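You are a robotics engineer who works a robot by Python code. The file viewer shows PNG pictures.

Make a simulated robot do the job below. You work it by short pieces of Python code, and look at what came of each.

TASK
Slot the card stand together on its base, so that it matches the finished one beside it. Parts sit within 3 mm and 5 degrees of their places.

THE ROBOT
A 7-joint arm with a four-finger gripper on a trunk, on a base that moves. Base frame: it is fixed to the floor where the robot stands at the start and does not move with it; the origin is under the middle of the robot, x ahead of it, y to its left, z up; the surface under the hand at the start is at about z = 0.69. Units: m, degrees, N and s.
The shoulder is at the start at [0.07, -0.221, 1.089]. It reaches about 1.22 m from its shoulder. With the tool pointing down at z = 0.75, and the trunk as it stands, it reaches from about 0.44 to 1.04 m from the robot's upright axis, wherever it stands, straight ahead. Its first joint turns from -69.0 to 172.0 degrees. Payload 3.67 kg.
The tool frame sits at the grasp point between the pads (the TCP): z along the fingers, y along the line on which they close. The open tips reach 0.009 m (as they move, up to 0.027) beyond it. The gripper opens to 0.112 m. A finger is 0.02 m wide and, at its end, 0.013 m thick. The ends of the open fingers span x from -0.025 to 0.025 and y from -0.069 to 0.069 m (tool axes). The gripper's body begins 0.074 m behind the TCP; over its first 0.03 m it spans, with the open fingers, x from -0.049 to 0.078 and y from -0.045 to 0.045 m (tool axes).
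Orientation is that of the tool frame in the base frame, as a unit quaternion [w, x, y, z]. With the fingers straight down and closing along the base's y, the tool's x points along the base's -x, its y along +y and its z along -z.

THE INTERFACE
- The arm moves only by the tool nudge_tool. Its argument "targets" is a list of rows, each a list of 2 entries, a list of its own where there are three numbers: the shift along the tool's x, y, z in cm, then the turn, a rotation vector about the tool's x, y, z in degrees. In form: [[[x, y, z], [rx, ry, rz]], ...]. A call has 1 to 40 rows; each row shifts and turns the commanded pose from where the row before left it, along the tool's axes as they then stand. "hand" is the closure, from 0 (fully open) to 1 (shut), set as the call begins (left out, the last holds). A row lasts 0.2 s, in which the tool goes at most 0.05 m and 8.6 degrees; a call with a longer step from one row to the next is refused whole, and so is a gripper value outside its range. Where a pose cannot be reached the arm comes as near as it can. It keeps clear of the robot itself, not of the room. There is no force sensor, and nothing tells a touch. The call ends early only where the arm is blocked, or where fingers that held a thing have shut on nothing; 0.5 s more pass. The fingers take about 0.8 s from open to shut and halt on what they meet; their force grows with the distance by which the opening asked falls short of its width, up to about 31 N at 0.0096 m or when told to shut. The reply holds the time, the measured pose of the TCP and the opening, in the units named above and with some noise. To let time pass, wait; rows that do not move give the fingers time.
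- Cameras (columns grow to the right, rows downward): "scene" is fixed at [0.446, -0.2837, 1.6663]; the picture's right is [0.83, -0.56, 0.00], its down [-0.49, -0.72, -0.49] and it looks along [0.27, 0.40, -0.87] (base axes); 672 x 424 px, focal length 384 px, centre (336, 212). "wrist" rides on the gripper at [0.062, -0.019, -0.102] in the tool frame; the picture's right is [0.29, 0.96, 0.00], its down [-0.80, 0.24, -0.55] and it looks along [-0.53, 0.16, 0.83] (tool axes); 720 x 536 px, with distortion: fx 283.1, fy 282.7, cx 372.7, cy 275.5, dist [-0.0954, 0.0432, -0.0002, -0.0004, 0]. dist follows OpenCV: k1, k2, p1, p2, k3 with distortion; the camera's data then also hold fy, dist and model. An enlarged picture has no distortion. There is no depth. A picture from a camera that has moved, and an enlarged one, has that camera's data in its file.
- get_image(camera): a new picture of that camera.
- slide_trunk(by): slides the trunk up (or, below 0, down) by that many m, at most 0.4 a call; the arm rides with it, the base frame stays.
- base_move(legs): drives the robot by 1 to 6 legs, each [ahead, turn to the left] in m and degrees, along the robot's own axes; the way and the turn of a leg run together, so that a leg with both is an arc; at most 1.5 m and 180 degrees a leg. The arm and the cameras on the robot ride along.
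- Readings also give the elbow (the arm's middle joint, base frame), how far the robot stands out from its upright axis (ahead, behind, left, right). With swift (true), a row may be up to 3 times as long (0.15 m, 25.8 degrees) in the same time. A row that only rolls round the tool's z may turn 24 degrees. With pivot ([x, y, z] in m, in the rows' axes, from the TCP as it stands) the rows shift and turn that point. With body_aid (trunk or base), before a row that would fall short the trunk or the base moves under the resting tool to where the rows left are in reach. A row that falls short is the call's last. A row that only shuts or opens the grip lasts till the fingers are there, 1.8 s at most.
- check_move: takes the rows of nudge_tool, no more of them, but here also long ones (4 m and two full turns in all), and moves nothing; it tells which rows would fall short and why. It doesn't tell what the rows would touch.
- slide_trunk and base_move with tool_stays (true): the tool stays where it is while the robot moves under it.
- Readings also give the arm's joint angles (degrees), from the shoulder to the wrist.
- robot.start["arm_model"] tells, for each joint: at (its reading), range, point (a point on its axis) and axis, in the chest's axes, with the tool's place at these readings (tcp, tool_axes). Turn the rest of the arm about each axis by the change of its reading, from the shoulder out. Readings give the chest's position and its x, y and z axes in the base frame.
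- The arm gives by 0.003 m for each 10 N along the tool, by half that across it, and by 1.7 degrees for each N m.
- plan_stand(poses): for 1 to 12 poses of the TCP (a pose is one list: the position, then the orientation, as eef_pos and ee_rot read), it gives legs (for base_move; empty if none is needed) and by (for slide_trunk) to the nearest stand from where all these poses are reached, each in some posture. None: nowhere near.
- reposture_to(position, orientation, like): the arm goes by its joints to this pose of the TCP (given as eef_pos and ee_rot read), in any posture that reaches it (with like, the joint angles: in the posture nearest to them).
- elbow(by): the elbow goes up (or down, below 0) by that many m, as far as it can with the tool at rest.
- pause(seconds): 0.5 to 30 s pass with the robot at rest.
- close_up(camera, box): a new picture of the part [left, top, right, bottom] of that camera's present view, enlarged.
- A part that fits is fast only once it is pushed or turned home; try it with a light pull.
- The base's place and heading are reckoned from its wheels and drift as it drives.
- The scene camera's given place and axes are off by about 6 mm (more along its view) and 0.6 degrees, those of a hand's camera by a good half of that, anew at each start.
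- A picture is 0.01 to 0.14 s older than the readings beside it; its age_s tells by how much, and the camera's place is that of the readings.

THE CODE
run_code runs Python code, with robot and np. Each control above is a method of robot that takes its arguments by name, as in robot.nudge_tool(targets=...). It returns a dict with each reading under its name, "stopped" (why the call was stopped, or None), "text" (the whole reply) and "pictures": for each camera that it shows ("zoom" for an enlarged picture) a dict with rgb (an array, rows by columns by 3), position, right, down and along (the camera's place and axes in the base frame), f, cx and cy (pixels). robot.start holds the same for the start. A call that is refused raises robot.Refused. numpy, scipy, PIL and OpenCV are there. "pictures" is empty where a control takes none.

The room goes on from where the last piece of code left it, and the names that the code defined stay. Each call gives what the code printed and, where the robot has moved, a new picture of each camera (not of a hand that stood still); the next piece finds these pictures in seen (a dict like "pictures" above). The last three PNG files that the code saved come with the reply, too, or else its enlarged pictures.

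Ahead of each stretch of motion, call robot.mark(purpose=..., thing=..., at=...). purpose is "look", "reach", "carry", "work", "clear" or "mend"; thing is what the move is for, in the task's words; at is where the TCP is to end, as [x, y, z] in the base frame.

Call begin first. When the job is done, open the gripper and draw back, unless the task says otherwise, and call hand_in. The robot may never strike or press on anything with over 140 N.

Request:
begin()

```text
The code runs in /workdir/runs/start0.
t: 0.0
eef_pos: [0.5265, 0.1022, 1.0322]
ee_rot: [0.0, 0.0, 1.0, 0.0]
grip_width: 0.1119
joint angles: [159.3, -3.0, 39.6, 117.2, -15.2, -45.8, 49.1]
elbow: [0.2793, -0.1739, 1.5645]
trunk travel left (down, up): [-0.537, 0.303]
robot x, y, heading: [-0.0021, 0.0002, 0.2]
stands out: [0.597, 0.28, 0.3, 0.3]
chest position: [-0.0003, -0.0006, 1.0891]
chest axes: [[1.0, 0.0, -0.0001], [0.0, 1.0, 0.0001], [0.0001, -0.0001, 1.0]]
at 0 s; pictures: scene, wrist
```

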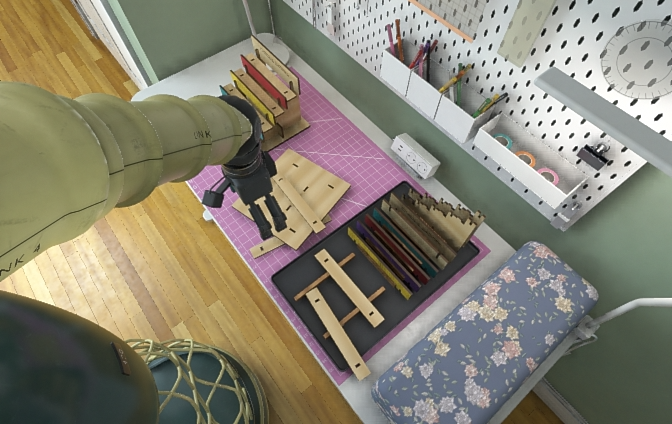

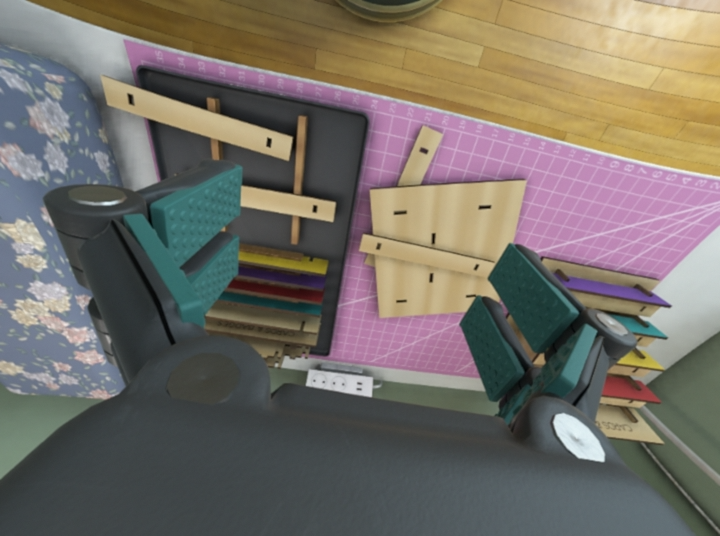

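```python
from PIL import Image
import cv2, json
print(robot.start.keys())
print(robot.start['text'])
print(robot.start['arm_model'])
for k,p in robot.start['pictures'].items():
    print(k,{a:b for a,b in p.items() if a!='rgb'})
def zoom(cam,box,name):
    r=robot.close_up(camera=cam,box=box)
    p=r['pictures']['zoom']
    Image.fromarray(p['rgb']).save(name+'.png')
    print(name,p['rgb'].shape,{a:b for a,b in p.items() if a!='rgb'})
    return p
z1=zoom('scene',[190,20,350,160],'z1')
z2=zoom('scene',[220,135,380,275],'z2')
z3=zoom('scene',[335,170,505,310],'z3')
```

```text
dict_keys(['stopped', 'text', 't', 'eef_pos', 'ee_rot', 'grip_width', 'joint angles', 'elbow', 'trunk travel left (down, up)', 'robot x, y, heading', 'stands out', 'chest position', 'chest axes', 'pictures', 'arm_model'])
t: 0.0
eef_pos: [0.5265, 0.1022, 1.0322]
ee_rot: [0.0, 0.0, 1.0, 0.0]
grip_width: 0.1119
joint angles: [159.3, -3.0, 39.6, 117.2, -15.2, -45.8, 49.1]
elbow: [0.2793, -0.1739, 1.5645]
trunk travel left (down, up): [-0.537, 0.303]
robot x, y, heading: [-0.0021, 0.0002, 0.2]
stands out: [0.597, 0.28, 0.3, 0.3]
chest position: [-0.0003, -0.0006, 1.0891]
chest axes: [[1.0, 0.0, -0.0001], [0.0, 1.0, 0.0001], [0.0001, -0.0001, 1.0]]
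{'at': [159.25, -2.98, 39.59, 117.23, -15.24, -45.75, 49.15], 'range': [[-66.0, 170.0], [-23.0, 147.0], [-147.0, 147.0], [2.0, 144.0], [-164.0, 164.0], [-115.0, 115.0], [-172.0, 172.0]], 'point': [[0.0699, -0.136, 0.0001], [0.0699, -0.2213, 0.0001], [0.125, -0.2132, 0.1458], [0.2797, -0.171, 0.4746], [0.375, -0.0754, 0.3928], [0.5279, 0.1015, 0.1651], [0.5279, 0.1015, 0.1101]], 'axis': [[0.0, -1.0, 0.0001], [0.9352, 0.0, -0.3542], [0.3537, 0.052, 0.9339], [-0.6102, 0.7696, 0.1882], [0.4685, 0.5421, -0.6976], [0.7567, -0.6538, 0.0002], [0.0003, 0.0001, -1.0]], 'slides': [False, False, False, False, False, False, False], 'tcp': [0.528, 0.1016, -0.0564], 'tool_axes': [[-1.0, -0.0004, -0.0003], [-0.0004, 1.0, 0.0001], [0.0003, 0.0001, -1.0]]}
scene {'position': array([ 0.446 , -0.2837,  1.6663]), 'right': array([ 0.8289, -0.5595,  0.    ]), 'down': array([-0.4888, -0.7242, -0.4864]), 'along': array([ 0.2721,  0.4032, -0.8737]), 'f': 384.0, 'cx': 336.0, 'cy': 212.0, 'age_s': 0.079}
wrist {'position': array([0.4646, 0.0829, 1.1353]), 'right': array([-2.882e-01,  9.576e-01,  9.000e-04]), 'down': array([0.7975, 0.2395, 0.5537]), 'along': array([ 0.53  ,  0.1603, -0.8327]), 'f': 283.1, 'cx': 372.7, 'cy': 275.5, 'fy': 282.7, 'dist': array([-0.0954,  0.0432, -0.0002, -0.0004,  0.    ]), 'model': 'radial', 'age_s': 0.019}
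z1 (424, 672, 3) {'position': array([ 0.446 , -0.2837,  1.6663]), 'right': array([ 0.8289, -0.5595,  0.    ]), 'down': array([-0.4888, -0.7242, -0.4864]), 'along': array([ 0.2721,  0.4032, -0.8737]), 'f': 1162.9, 'cx': 535.9, 'cy': 581.5, 'age_s': 0.079}
z2 (424, 672, 3) {'position': array([ 0.446 , -0.2837,  1.6663]), 'right': array([ 0.8289, -0.5595,  0.    ]), 'down': array([-0.4888, -0.7242, -0.4864]), 'along': array([ 0.2721,  0.4032, -0.8737]), 'f': 1162.9, 'cx': 445.0, 'cy': 233.2, 'age_s': 0.079}
z3 (424, 672, 3) {'position': array([ 0.446 , -0.2837,  1.6663]), 'right': array([ 0.8289, -0.5595,  0.    ]), 'down': array([-0.4888, -0.7242, -0.4864]), 'along': array([ 0.2721,  0.4032, -0.8737]), 'f': 1162.9, 'cx': 81.6, 'cy': 127.2, 'age_s': 0.079}
at 0 s; pictures: z1.png, z2.png, z3.png
```

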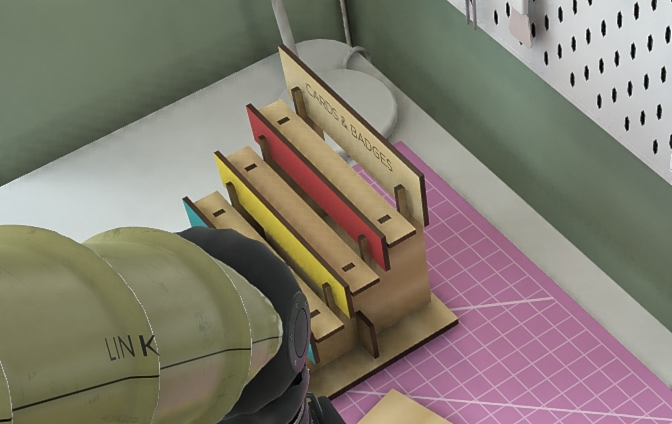

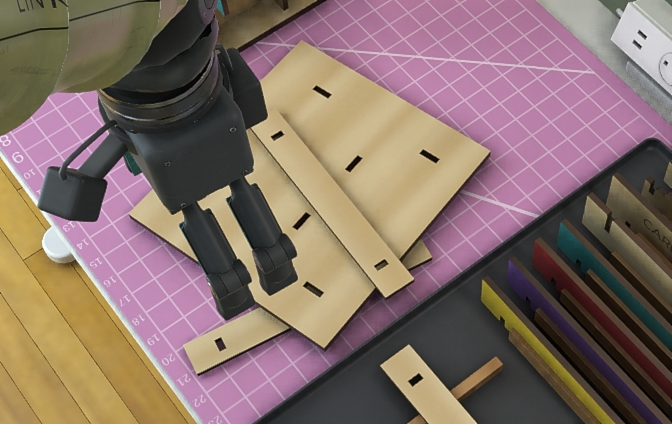

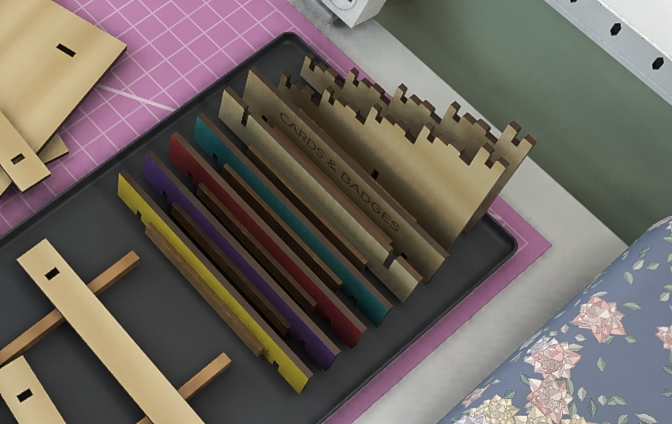

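```python
w1=zoom('wrist',[340,110,560,330],'w1')
w2=zoom('wrist',[510,240,700,450],'w2')
w3=zoom('wrist',[190,220,370,380],'w3')
```

```text
w1 (540, 720, 3) {'position': array([0.4646, 0.0829, 1.1353]), 'right': array([-2.882e-01,  9.576e-01,  9.000e-04]), 'down': array([0.7975, 0.2395, 0.5537]), 'along': array([ 0.53  ,  0.1603, -0.8327]), 'f': 661.0, 'cx': 168.8, 'cy': 407.4, 'age_s': 0.019}
w2 (540, 720, 3) {'position': array([0.4646, 0.0829, 1.1353]), 'right': array([-2.882e-01,  9.576e-01,  9.000e-04]), 'down': array([0.7975, 0.2395, 0.5537]), 'along': array([ 0.53  ,  0.1603, -0.8327]), 'f': 688.5, 'cx': -229.0, 'cy': 90.6, 'age_s': 0.019}
w3 (540, 720, 3) {'position': array([0.4646, 0.0829, 1.1353]), 'right': array([-2.882e-01,  9.576e-01,  9.000e-04]), 'down': array([0.7975, 0.2395, 0.5537]), 'along': array([ 0.53  ,  0.1603, -0.8327]), 'f': 916.2, 'cx': 672.7, 'cy': 186.4, 'age_s': 0.019}
at 0 s; pictures: w1.png, w2.png, w3.png
```

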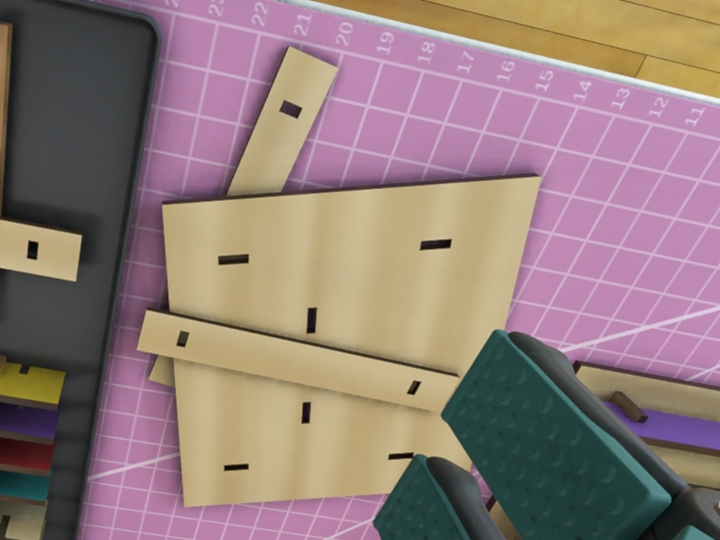

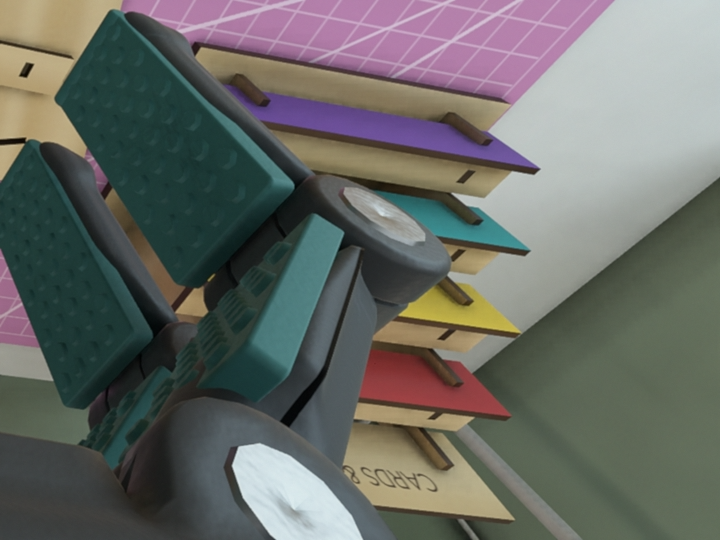

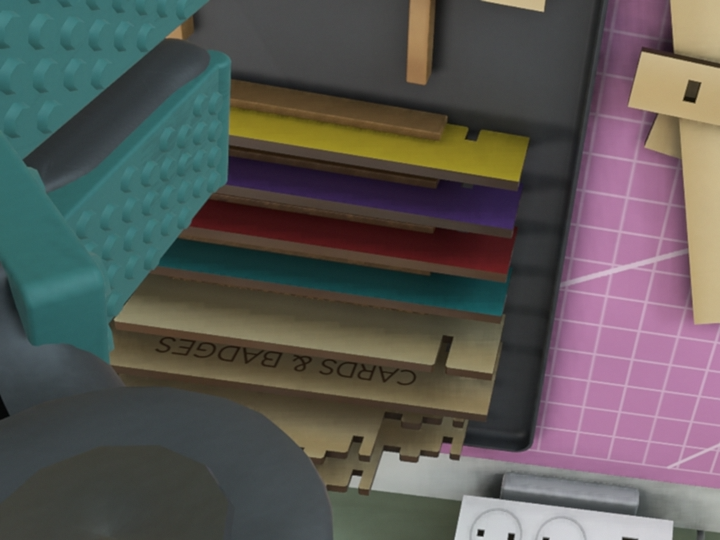

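```python
z4=zoom('scene',[385,180,497,251],'z4')
z5=zoom('scene',[230,85,342,156],'z5')
z6=zoom('scene',[210,30,322,101],'z6')
```

```text
z4 (424, 672, 3) {'position': array([ 0.446 , -0.2837,  1.6663]), 'right': array([ 0.8289, -0.5595,  0.    ]), 'down': array([-0.4888, -0.7242, -0.4864]), 'along': array([ 0.2721,  0.4032, -0.8737]), 'f': 2293.0, 'cx': -291.0, 'cy': 191.1, 'age_s': 0.079}
z5 (424, 672, 3) {'position': array([ 0.446 , -0.2837,  1.6663]), 'right': array([ 0.8289, -0.5595,  0.    ]), 'down': array([-0.4888, -0.7242, -0.4864]), 'along': array([ 0.2721,  0.4032, -0.8737]), 'f': 2293.0, 'cx': 634.6, 'cy': 758.4, 'age_s': 0.079}
z6 (424, 672, 3) {'position': array([ 0.446 , -0.2837,  1.6663]), 'right': array([ 0.8289, -0.5595,  0.    ]), 'down': array([-0.4888, -0.7242, -0.4864]), 'along': array([ 0.2721,  0.4032, -0.8737]), 'f': 2293.0, 'cx': 754.0, 'cy': 1086.9, 'age_s': 0.079}
at 0 s; pictures: z4.png, z5.png, z6.png
```

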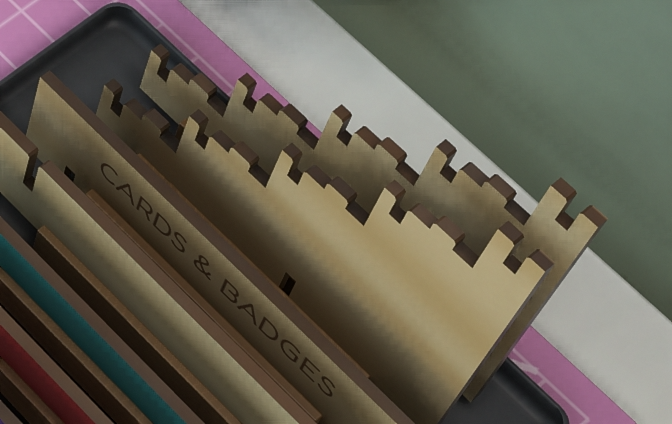

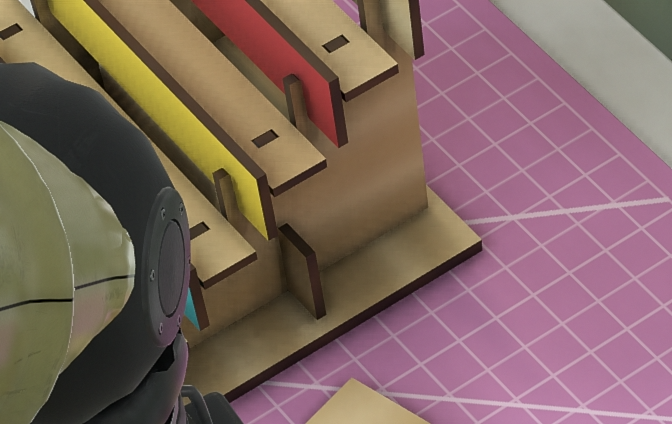

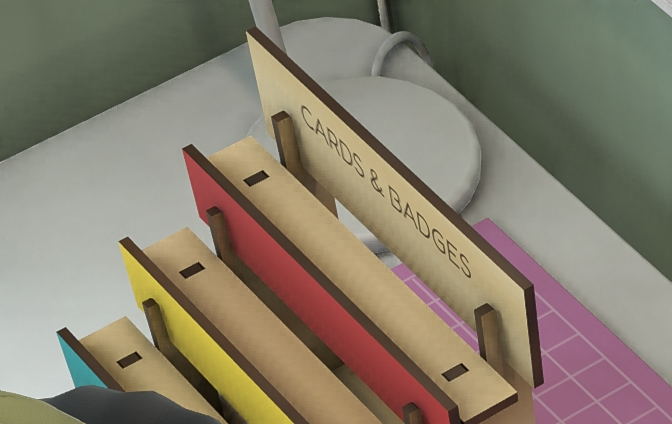

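```python
from scipy.spatial.transform import Rotation as Rot
from scipy.optimize import least_squares
np.set_printoptions(precision=4,suppress=True,linewidth=160)
def camR(p):
    R=np.array([p['right'],p['down'],p['along']],float).T
    U,_,Vt=np.linalg.svd(R); return U@Vt
def Kof(p):
    return np.array([[p['f'],0,p['cx']],[0,p.get('fy',p['f']),p['cy']],[0,0,1.]])
def proj(p,X):
    X=np.atleast_2d(np.array(X,float))
    Xc=(X-p['position'])@camR(p)
    x=Xc[:,0]/Xc[:,2]; y=Xc[:,1]/Xc[:,2]
    if p.get('dist') is not None:
        k1,k2,p1,p2,k3=p['dist']; r2=x*x+y*y; s=1+k1*r2+k2*r2*r2+k3*r2**3
        x,y=x*s+2*p1*x*y+p2*(r2+2*x*x), y*s+p1*(r2+2*y*y)+2*p2*x*y
    return np.c_[p['f']*x+p['cx'],p.get('fy',p['f'])*y+p['cy']]
def ray(p,uv):
    uv=np.atleast_2d(np.array(uv,float))
    d=np.array(p['dist'],float) if p.get('dist') is not None else np.zeros(5)
    n=cv2.undistortPointsIter(uv.reshape(-1,1,2),Kof(p),d,None,None,(cv2.TERM_CRITERIA_COUNT|cv2.TERM_CRITERIA_EPS,50,1e-9)).reshape(-1,2)
    v=np.c_[n,np.ones(len(n))]@camR(p).T
    return v/np.linalg.norm(v,axis=1,keepdims=True)
def onz(p,uv,z):
    v=ray(p,uv); t=(z-p['position'][2])/v[:,2]
    return p['position']+v*t[:,None]
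def onplane(p,uv,P0,n):
    v=ray(p,uv); n=np.array(n,float); t=((np.array(P0)-p['position'])@n)/(v@n)
    return p['position']+v*t[:,None]
def tri(*obs):
    A=np.zeros((3,3)); b=np.zeros(3)
    for p,uv in obs:
        v=ray(p,uv)[0]; M=np.eye(3)-np.outer(v,v); A+=M; b+=M@p['position']
    X=np.linalg.solve(A,b)
    return X,[round(float(np.linalg.norm(np.cross(ray(p,uv)[0],X-p['position'])))*1000,2) for p,uv in obs]
def ortho(p,z,xr,yr,res=0.001,grid=0.05):
    # image up = +x, image left = +y
    xs=np.arange(xr[1],xr[0],-res); ys=np.arange(yr[1],yr[0],-res)
    YY,XX=np.meshgrid(ys,xs)
    uv=proj(p,np.c_[XX.ravel(),YY.ravel(),np.full(XX.size,z)]).astype(np.float32)
    im=cv2.remap(p['rgb'],uv[:,0].reshape(XX.shape),uv[:,1].reshape(XX.shape),cv2.INTER_CUBIC)
    if grid:
        for x in np.arange(np.ceil(xr[0]/grid)*grid,xr[1],grid):
            r=int(round((xr[1]-x)/res)); cv2.line(im,(0,r),(12,r),(0,255,0),1); cv2.putText(im,'%.2f'%x,(14,r+4),0,0.4,(0,255,0),1)
            for y in np.arange(np.ceil(yr[0]/grid)*grid,yr[1],grid):
                c=int(round((yr[1]-y)/res)); cv2.drawMarker(im,(c,r),(0,255,0),cv2.MARKER_CROSS,5,1)
        for y in np.arange(np.ceil(yr[0]/grid)*grid,yr[1],grid):
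            c=int(round((yr[1]-y)/res)); cv2.putText(im,'%.2f'%y,(c-14,12),0,0.4,(0,255,0),1)
    return im
def save(im,name): Image.fromarray(im).save(name+'.png')
S0=robot.start['pictures']['scene']; W0=robot.start['pictures']['wrist']
def mosaic(cam,box,k=6):
    # stitched enlarged scene picture
    l,t,r,b=box
    W=int((r-l)*k); H=int((b-t)*k)
    out=np.zeros((H,W,3),np.uint8)
    P=None
    for y in np.arange(t,b,66):
        for x in np.arange(l,r,106):
            x0=min(max(x-2,0),672-112); y0=min(max(y-2,0),424-71)
            q=robot.close_up(camera=cam,box=[int(x0),int(y0),int(x0)+112,int(y0)+70])['pictures']['zoom']
            if P is None:
                P={a:q[a] for a in ('position','right','down','along')}; P.update(f=384.*k,cx=(336-l)*k,cy=(212-t)*k)
            s=P['f']/q['f']
            M=np.array([[s,0,P['cx']-s*q['cx']],[0,s,P['cy']-s*q['cy']]])
            w=cv2.warpAffine(q['rgb'],M,(W,H),flags=cv2.INTER_LINEAR); m=cv2.warpAffine(np.full(q['rgb'].shape[:2],255,np.uint8),M,(W,H))==255
            out[m]=w[m]
    P['rgb']=out
    return P
M0=mosaic('scene',[170,20,500,400])
save(M0['rgb'],'M0')
save(ortho(M0,0.695,(0.42,1.1),(-0.45,0.65)),'o1')
save(ortho(W0,0.695,(0.42,1.1),(-0.45,0.65)),'o2')
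```

```text
at 0 s; pictures: o1.png, o2.png
```

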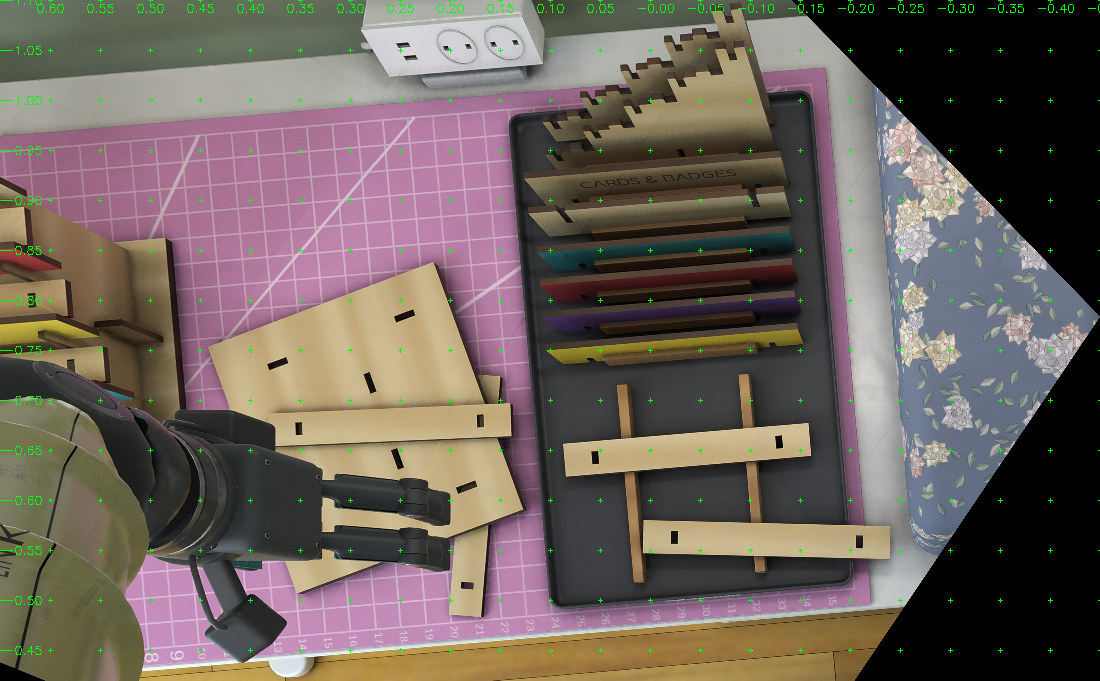

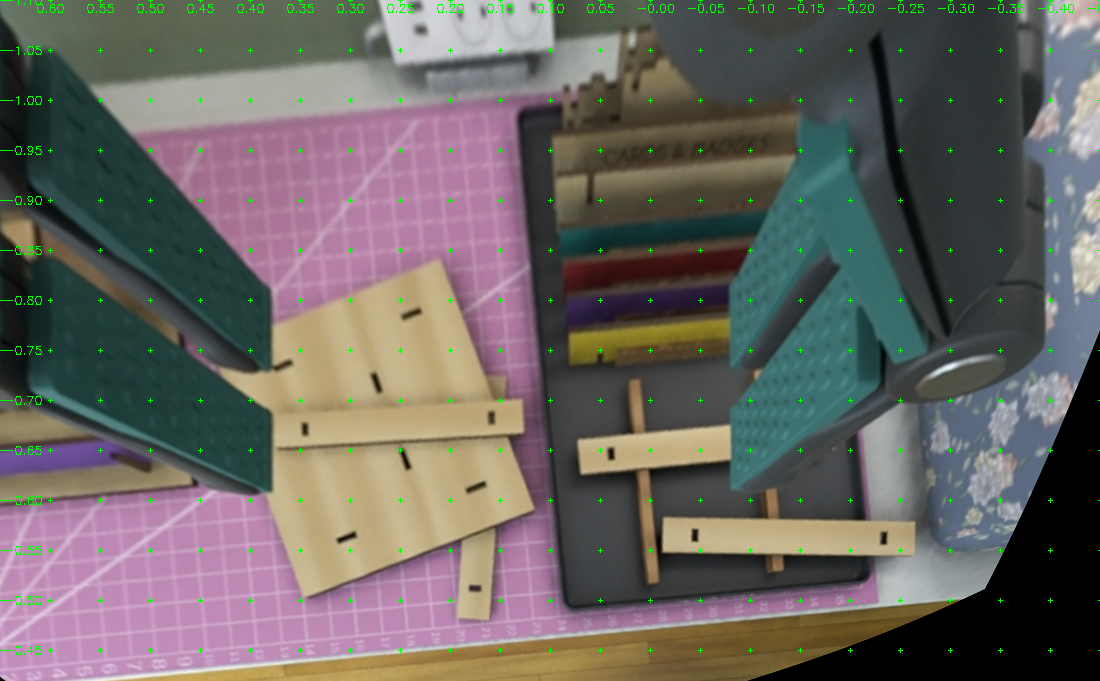

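View /workdir/runs/start0/M0.png

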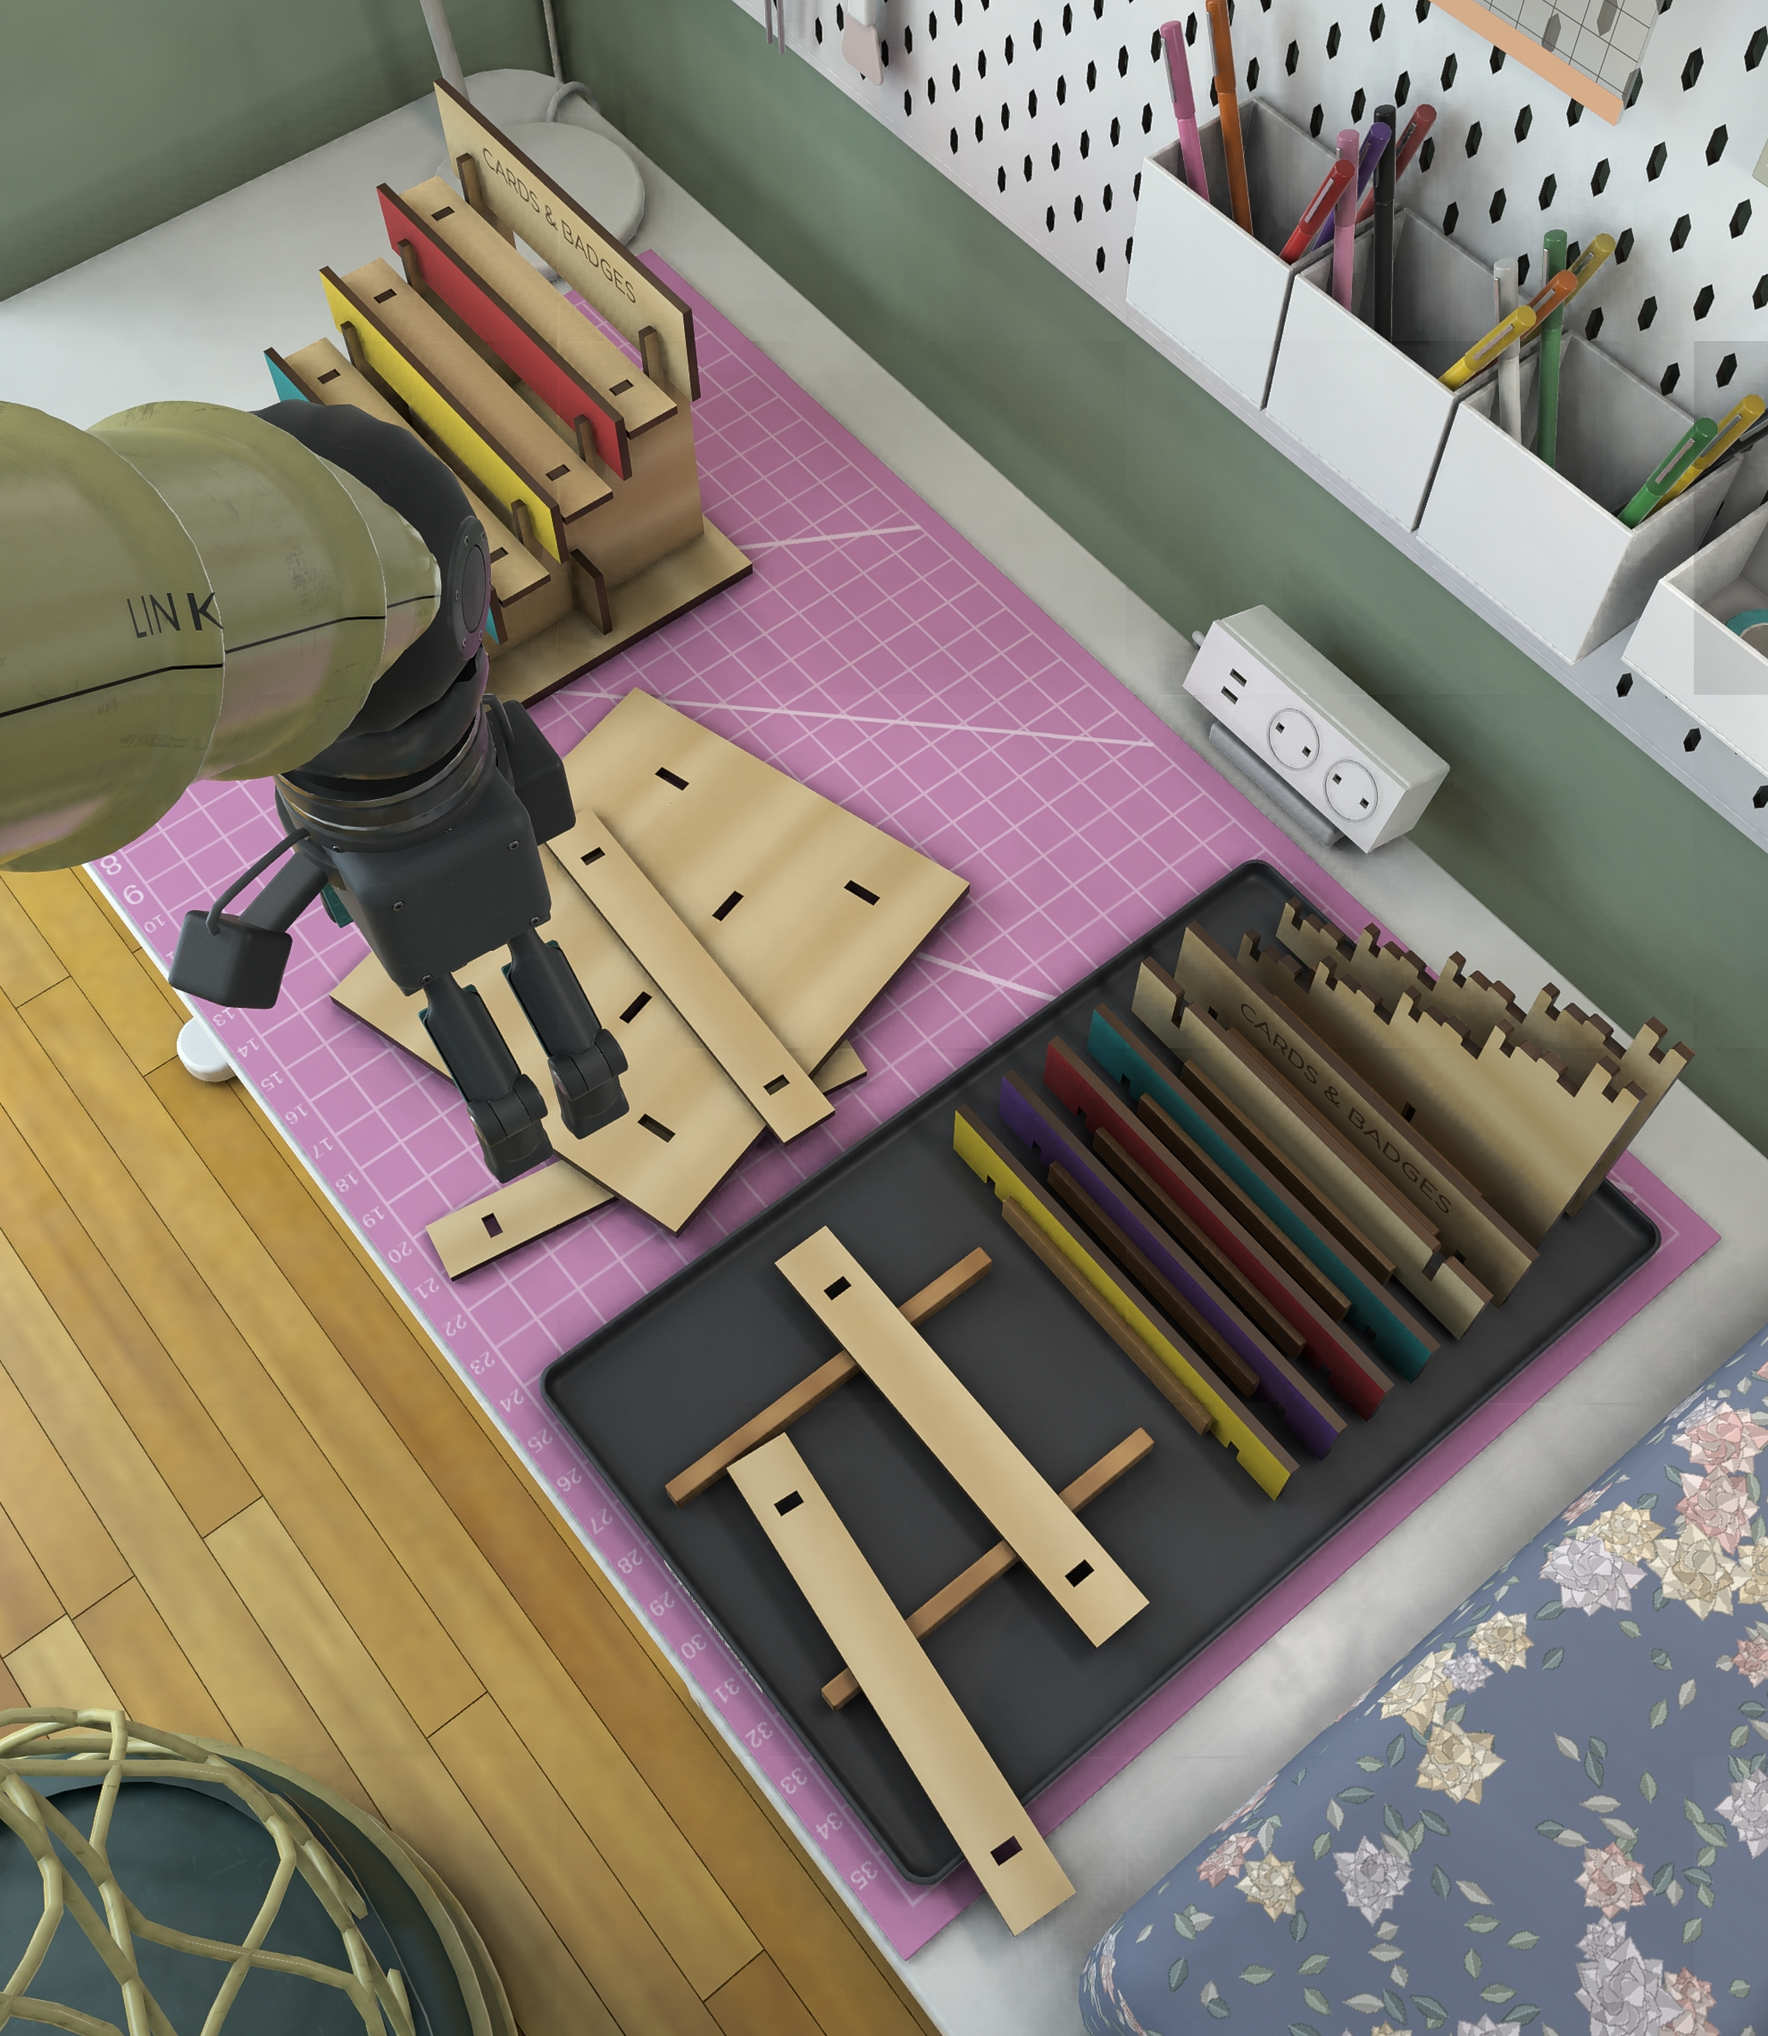

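```python
import time
for i in range(5):
    t0=time.time()
    r=robot.get_image(camera='wrist'); p=r['pictures']['wrist']
    print(round(time.time()-t0,2),r.get('t'),r.get('eef_pos'),r.get('ee_rot'),p['position'],p['right'],p['along'])
print(r['text'])
print([a for a in dir(robot) if not a.startswith('_')])
w4=zoom('wrist',[360,110,480,200],'w4')
w5=zoom('wrist',[230,290,350,380],'w5')
w6=zoom('wrist',[0,0,720,536],'w6')
import os; print(os.cpu_count())
```

```text
1.31 None None None [0.4646 0.0829 1.1353] [-0.2882  0.9576  0.0009] [ 0.53    0.1603 -0.8327]
1.21 None None None [0.4646 0.0829 1.1353] [-0.2882  0.9576  0.0009] [ 0.53    0.1603 -0.8327]
0.48 None None None [0.4646 0.0829 1.1353] [-0.2882  0.9576  0.0009] [ 0.53    0.1603 -0.8327]
0.43 None None None [0.4646 0.0829 1.1353] [-0.2882  0.9576  0.0009] [ 0.53    0.1603 -0.8327]
0.43 None None None [0.4646 0.0829 1.1353] [-0.2882  0.9576  0.0009] [ 0.53    0.1603 -0.8327]
taken
['Refused', 'start']
w4 (540, 720, 3) {'position': array([0.4646, 0.0829, 1.1353]), 'right': array([-0.2882,  0.9576,  0.0009]), 'down': array([0.7975, 0.2395, 0.5537]), 'along': array([ 0.53  ,  0.1603, -0.8327]), 'f': 1588.5, 'cx': 83.3, 'cy': 966.9, 'age_s': 0.019}
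w5 (540, 720, 3) {'position': array([0.4646, 0.0829, 1.1353]), 'right': array([-0.2882,  0.9576,  0.0009]), 'down': array([0.7975, 0.2395, 0.5537]), 'along': array([ 0.53  ,  0.1603, -0.8327]), 'f': 1632.9, 'cx': 850.6, 'cy': -84.1, 'age_s': 0.019}
w6 (540, 720, 3) {'position': array([0.4646, 0.0829, 1.1353]), 'right': array([-0.2882,  0.9576,  0.0009]), 'down': array([0.7975, 0.2395, 0.5537]), 'along': array([ 0.53  ,  0.1603, -0.8327]), 'f': 269.9, 'cx': 369.9, 'cy': 277.5, 'age_s': 0.019}
2
at 0 s; pictures: w4.png, w5.png, w6.png
```

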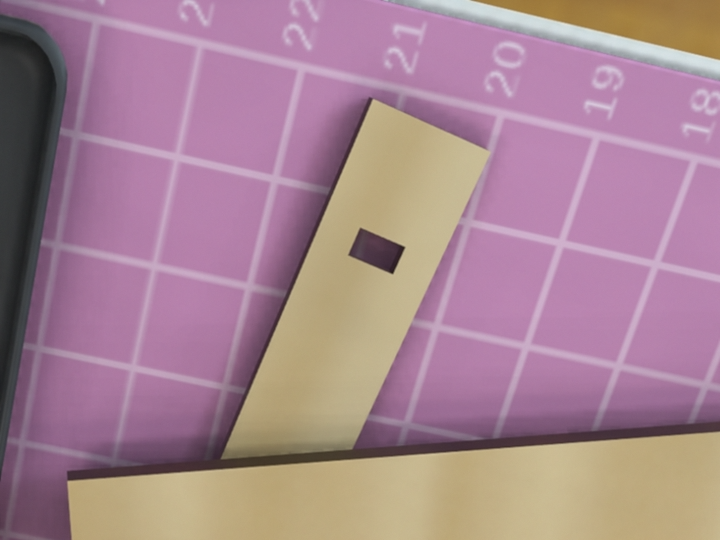

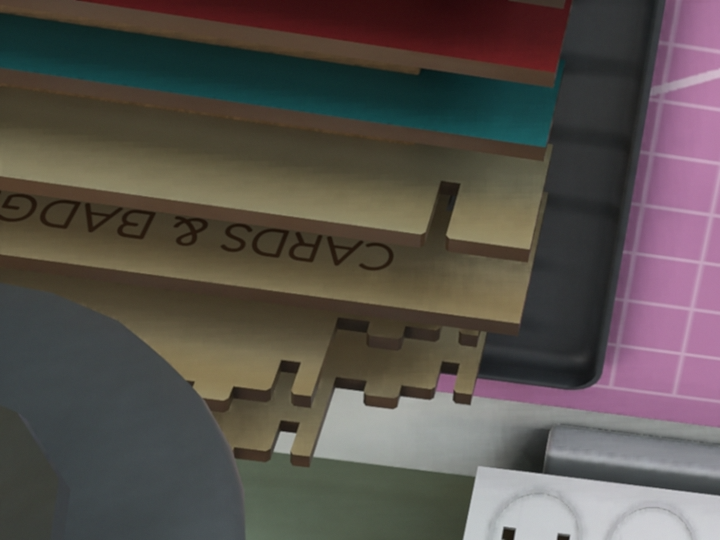

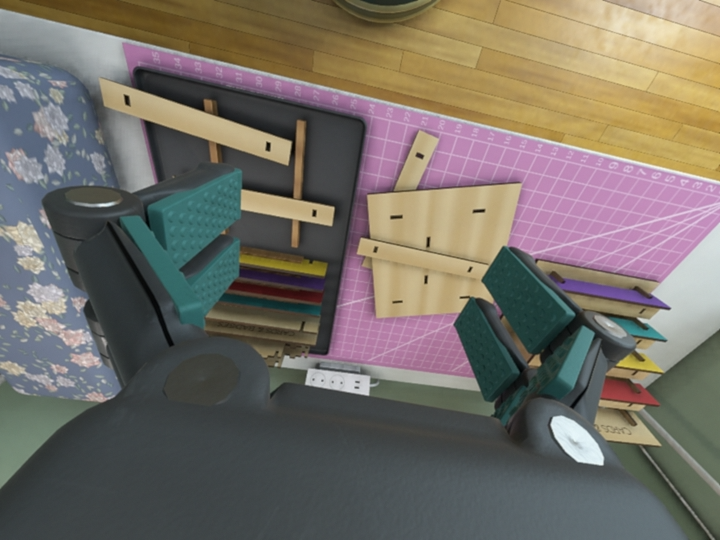

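```python
from scipy.ndimage import map_coordinates, gaussian_filter1d
def mosaic(cam,box,k=6):
    l,t,r,b=box
    IW,IH,f0,cx0,cy0=(672,424,384.,336.,212.) if cam=='scene' else (720,536,283.1,372.7,275.5)
    tw=int(IW/k); th=int(IH/k)
    ov=4 if cam=='scene' else 8
    nx=max(1,int(np.ceil((r-l-ov)/(tw-ov)))); ny=max(1,int(np.ceil((b-t-ov)/(th-ov))))
    tiles=[]
    for y in (np.linspace(t,b-th,ny) if ny>1 else [(t+b-th)/2]):
        for x in (np.linspace(l,r-tw,nx) if nx>1 else [(l+r-tw)/2]):
            x0=int(min(max(x,0),IW-tw)); y0=int(min(max(y,0),IH-th))
            tiles.append(robot.close_up(camera=cam,box=[x0,y0,x0+tw,y0+th])['pictures']['zoom'])
    F=f0*k
    xs=[(-q['cx']/q['f'],(q['rgb'].shape[1]-q['cx'])/q['f']) for q in tiles]; ys=[(-q['cy']/q['f'],(q['rgb'].shape[0]-q['cy'])/q['f']) for q in tiles]
    x0,x1,y0,y1=np.min(xs),np.max(xs),np.min(ys),np.max(ys)
    W=int((x1-x0)*F); H=int((y1-y0)*F)
    P={a:np.array(tiles[0][a]) for a in ('position','right','down','along')}; P.update(f=F,cx=-x0*F,cy=-y0*F,cam=cam)
    acc=np.zeros((H,W,3),np.float32); wt=np.zeros((H,W),np.float32)
    for q in tiles:
        s=F/q['f']; h,w=q['rgb'].shape[:2]
        ox=P['cx']-s*(q['cx']-0.5); oy=P['cy']-s*(q['cy']-0.5)
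        a0=max(int(ox),0); b0=max(int(oy),0); a1=min(int(ox+s*w)+1,W); b1=min(int(oy+s*h)+1,H)
        M=np.array([[s,0,ox-a0],[0,s,oy-b0]])
        m=np.outer(np.clip(np.minimum(np.arange(h),h-1-np.arange(h))-1,0,30),np.clip(np.minimum(np.arange(w),w-1-np.arange(w))-1,0,30)).astype(np.float32)
        wi=cv2.warpAffine(q['rgb'],M,(a1-a0,b1-b0),flags=cv2.INTER_CUBIC,borderMode=cv2.BORDER_REPLICATE); mi=cv2.warpAffine(m,M,(a1-a0,b1-b0))
        acc[b0:b1,a0:a1]+=wi*mi[...,None]; wt[b0:b1,a0:a1]+=mi
    P['rgb']=np.clip(acc/np.maximum(wt,1e-6)[...,None],0,255).astype(np.uint8)
    P['raw']=(P['position'].copy(),camR(P))
    return P
def setcam(p,pos,R):
    p['position']=np.array(pos); p['right'],p['down'],p['along']=R[:,0].copy(),R[:,1].copy(),R[:,2].copy(); return p
def withcam(p,pos,R): return setcam(dict(p),pos,R)
def samp(p,uv):
    sh=uv.shape[:-1]; u=uv.reshape(-1,2).astype(np.float32)
    n=len(u); m=int(np.ceil(n/1000))*1000
    uu=np.zeros((m,2),np.float32); uu[:n]=u; uu=uu.reshape(-1,1000,2)
    o=cv2.remap(p['rgb'],uu[...,0],uu[...,1],cv2.INTER_LINEAR).reshape(-1,3)[:n]
    return o.reshape(*sh,3).astype(float)
def Rz(d): return Rot.from_euler('z',d,degrees=True).as_matrix()
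def RV(v): return Rot.from_rotvec(v).as_matrix()
MAT=dict(o=np.array([0.4845,0.199,0.69]),yaw=4.7,g=0.0254)
def matW(Pm,M=None):
    M=M or MAT
    return M['o']+(np.c_[Pm[:,0],Pm[:,1],np.zeros(len(Pm))]*M['g'])@Rz(M['yaw']).T
def grid_obs(p,rng=0.3):
    # returns mat-line samples (axis, integer) with the pixel found
    pts=[];ax=[]
    for i in range(0,19):
        for j in range(-15,20):
            for fr in (0.3,0.7):
                pts.append((i,j+fr)); ax.append(0)
                pts.append((i+fr,j)); ax.append(1)
    pts=np.array(pts); ax=np.array(ax)
    Xw=matW(pts); uv=proj(p,Xw); H,W=p['rgb'].shape[:2]
    ok=(uv[:,0]>5)&(uv[:,0]<W-5)&(uv[:,1]>5)&(uv[:,1]<H-5)&((Xw-p['position'])@p['along']>0.03)
    pts=pts[ok]; ax=ax[ok]
    s=np.arange(-rng-0.12,rng+0.1201,0.005)
    Q=pts[:,None,:]+s[None,:,None]*np.eye(2)[ax][:,None,:]
    UV=proj(p,matW(Q.reshape(-1,2))).reshape(len(pts),len(s),2)
    C=samp(p,UV)
    pink=((C[...,0]>C[...,1]+6)&(C[...,2]>C[...,1]+3)&(C[...,0]>80)&(C[...,1]>50)&(C[...,0]>C[...,2]-15)).all(1)
    G=C[...,1]
    Rr=gaussian_filter1d(G,5,axis=1)-gaussian_filter1d(G,14,axis=1)
    out=[]
    for n in np.where(pink)[0]:
        k=24+np.argmax(Rr[n,24:-24])
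        if Rr[n,k]<5 or k in(24,len(s)-25): continue
        oth=np.r_[Rr[n,:max(k-22,0)],Rr[n,k+22:]]
        if len(oth) and oth.max()>0.4*Rr[n,k]: continue
        a,b,c=Rr[n,k-1:k+2]; d=0.5*(a-c)/(a-2*b+c)
        out.append((ax[n],pts[n,ax[n]],*(UV[n,k]+d*(UV[n,k+1]-UV[n,k-1])/2)))
    return np.array(out)
def grid_res(p,O,M=None):
    M=M or MAT
    X=onz(p,O[:,2:],M['o'][2]); Pm=((X-M['o'])@Rz(M['yaw']))[:,:2]/M['g']
    return (Pm[np.arange(len(O)),O[:,0].astype(int)]-O[:,1])*M['g']*1000
def grid_pnp(p,rngs=(0.4,0.15,0.08),verbose=True):
    q=dict(p)
    for rng in rngs:
        O=grid_obs(q,rng); p0=q['position'].copy(); R0=camR(q)
        f=lambda x: grid_res(withcam(q,p0+x[:3]*1e-3,RV(x[3:]*1e-3)@R0),O)
        s=least_squares(f,np.zeros(6),loss='soft_l1',f_scale=0.1)
        setcam(q,p0+s.x[:3]*1e-3,RV(s.x[3:]*1e-3)@R0)
    q['gobs']=O
    if verbose:
        sd=np.sqrt(np.diag(np.linalg.inv(s.jac.T@s.jac)))*np.median(abs(s.fun))*1.5
        print('grid n',len(O),'mad mm %.3f'%np.median(abs(s.fun)),'dpos',(q['position']-p['position'])*1000,'drot',np.degrees(Rot.from_matrix(camR(q)@camR(p).T).as_rotvec()),'sd',sd)
    return q
t0=time.time()
M0=mosaic('scene',[170,20,500,400]); print(time.time()-t0)
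WM0=mosaic('wrist',[90,30,720,450],4); print(time.time()-t0,WM0['rgb'].shape)
a=grid_pnp(M0); b=grid_pnp(WM0)
```

```text
15.426830291748047
32.97336411476135 (1779, 2643, 3)
grid n 524 mad mm 0.163 dpos [ 9.5032 -2.2761 -1.362 ] drot [ 0.0303  0.2113 -0.1114] sd [0.4655 0.363  0.3433 0.3631 0.3839 0.1949]
grid n 679 mad mm 0.177 dpos [ 9.1137  4.7483 -4.589 ] drot [ 0.1441  0.0795 -0.7572] sd [0.1436 0.1361 0.1628 0.2588 0.2801 0.1412]
at 0 s; pictures: 080_zoom.png, 081_zoom.png, 082_zoom.png
```

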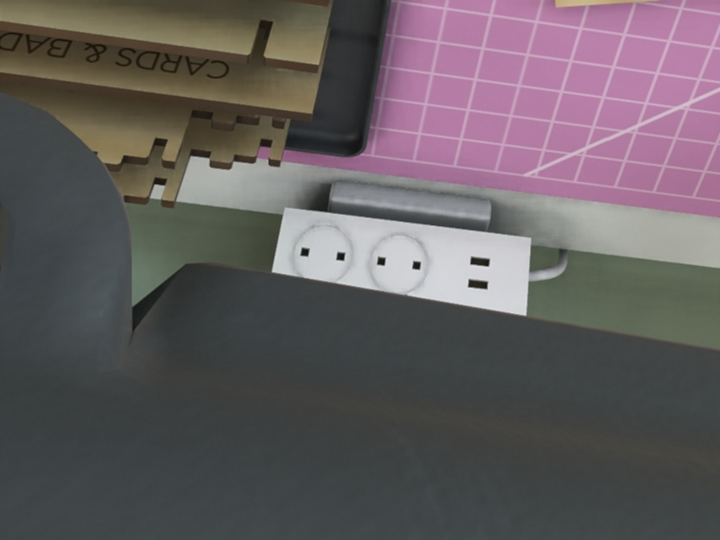

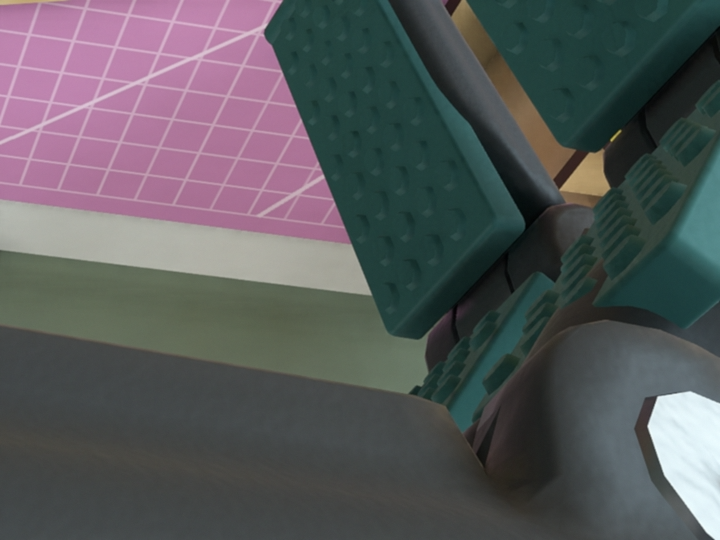

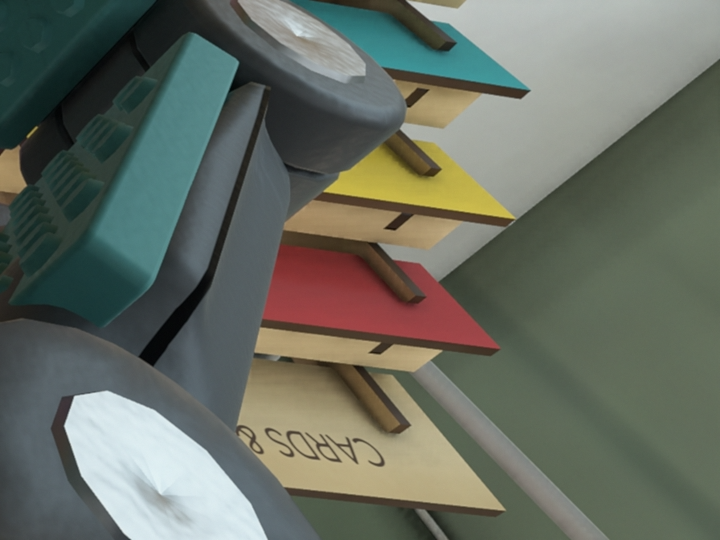

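```python
ra=grid_res(a,a['gobs']); rb=grid_res(b,b['gobs'])
for axx in (0,1):
    for i in range(-15,20):
        ma=(a['gobs'][:,0]==axx)&(a['gobs'][:,1]==i); mb=(b['gobs'][:,0]==axx)&(b['gobs'][:,1]==i)
        if ma.sum()+mb.sum(): print(axx,i,ma.sum(),mb.sum(),*['%.2f(%.2f)'%(np.median(r[m]),np.std(r[m])) if m.sum() else '-' for r,m in((ra,ma),(rb,mb))])
im=WM0['rgb'].copy()
for o in b['gobs']: cv2.circle(im,(int(o[2]),int(o[3])),3,(0,255,0),-1)
save(cv2.resize(im,None,fx=0.6,fy=0.6,interpolation=cv2.INTER_AREA),'a')
```

```text
0 0 27 44 0.01(0.14) -0.01(0.01)
0 1 23 41 -0.32(0.13) -0.31(0.07)
0 2 21 39 -0.15(0.13) -0.03(0.16)
0 3 8 29 0.28(0.14) 0.24(0.14)
0 4 1 24 -0.06(0.00) -0.07(0.03)
0 5 1 25 0.19(0.00) 0.19(0.11)
0 6 2 21 -0.21(0.01) -0.12(0.21)
0 7 2 2 -0.02(0.01) -0.01(0.00)
0 8 2 1 0.25(0.01) 0.23(0.00)
0 9 2 2 -0.11(0.01) -0.11(0.01)
0 10 7 4 0.05(0.01) 0.12(0.02)
0 11 6 5 0.25(0.01) 0.32(0.03)
0 12 8 5 -0.11(0.05) -0.04(0.03)
0 13 14 7 0.13(0.05) 0.18(0.18)
0 14 23 14 0.33(0.20) 0.41(0.32)
0 15 27 22 -0.05(0.27) 0.02(0.25)
0 16 27 23 0.16(0.21) 0.22(0.21)
0 17 34 24 -0.18(0.30) -0.15(0.26)
0 18 37 26 0.03(0.28) 0.01(0.23)
1 -4 0 1 - 0.37(0.00)
1 -3 28 27 0.28(0.15) 0.58(0.09)
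1 -2 23 23 0.09(0.11) 0.35(0.07)
1 -1 10 10 0.35(0.03) 0.53(0.02)
1 0 10 11 0.09(0.02) 0.22(0.05)
1 1 14 16 -0.37(0.24) -0.27(0.17)
1 2 16 15 0.04(0.19) 0.10(0.24)
1 3 16 16 -0.42(0.52) -0.41(0.40)
1 4 16 16 0.00(0.45) -0.04(0.27)
1 5 15 15 -0.40(0.01) -0.52(0.15)
1 6 15 13 -0.02(0.02) -0.20(0.15)
1 7 16 17 -0.35(0.03) -0.30(0.20)
1 8 15 17 -0.01(0.03) 0.01(0.19)
1 9 18 13 -0.25(0.40) -0.27(0.25)
1 10 8 12 0.13(0.09) -0.01(0.05)
1 11 12 12 -0.03(0.08) -0.23(0.06)
1 12 11 12 0.18(0.09) -0.03(0.07)
1 13 4 13 0.06(0.03) -0.14(0.08)
1 14 3 11 0.26(0.03) 0.05(0.09)
1 15 2 11 0.28(0.00) -0.06(0.10)
1 16 0 11 - 0.14(0.16)
1 17 0 9 - 0.04(0.10)
1 18 0 10 - 0.20(0.11)
1 19 0 10 - 0.05(0.58)
at 0 s; pictures: a.png
```

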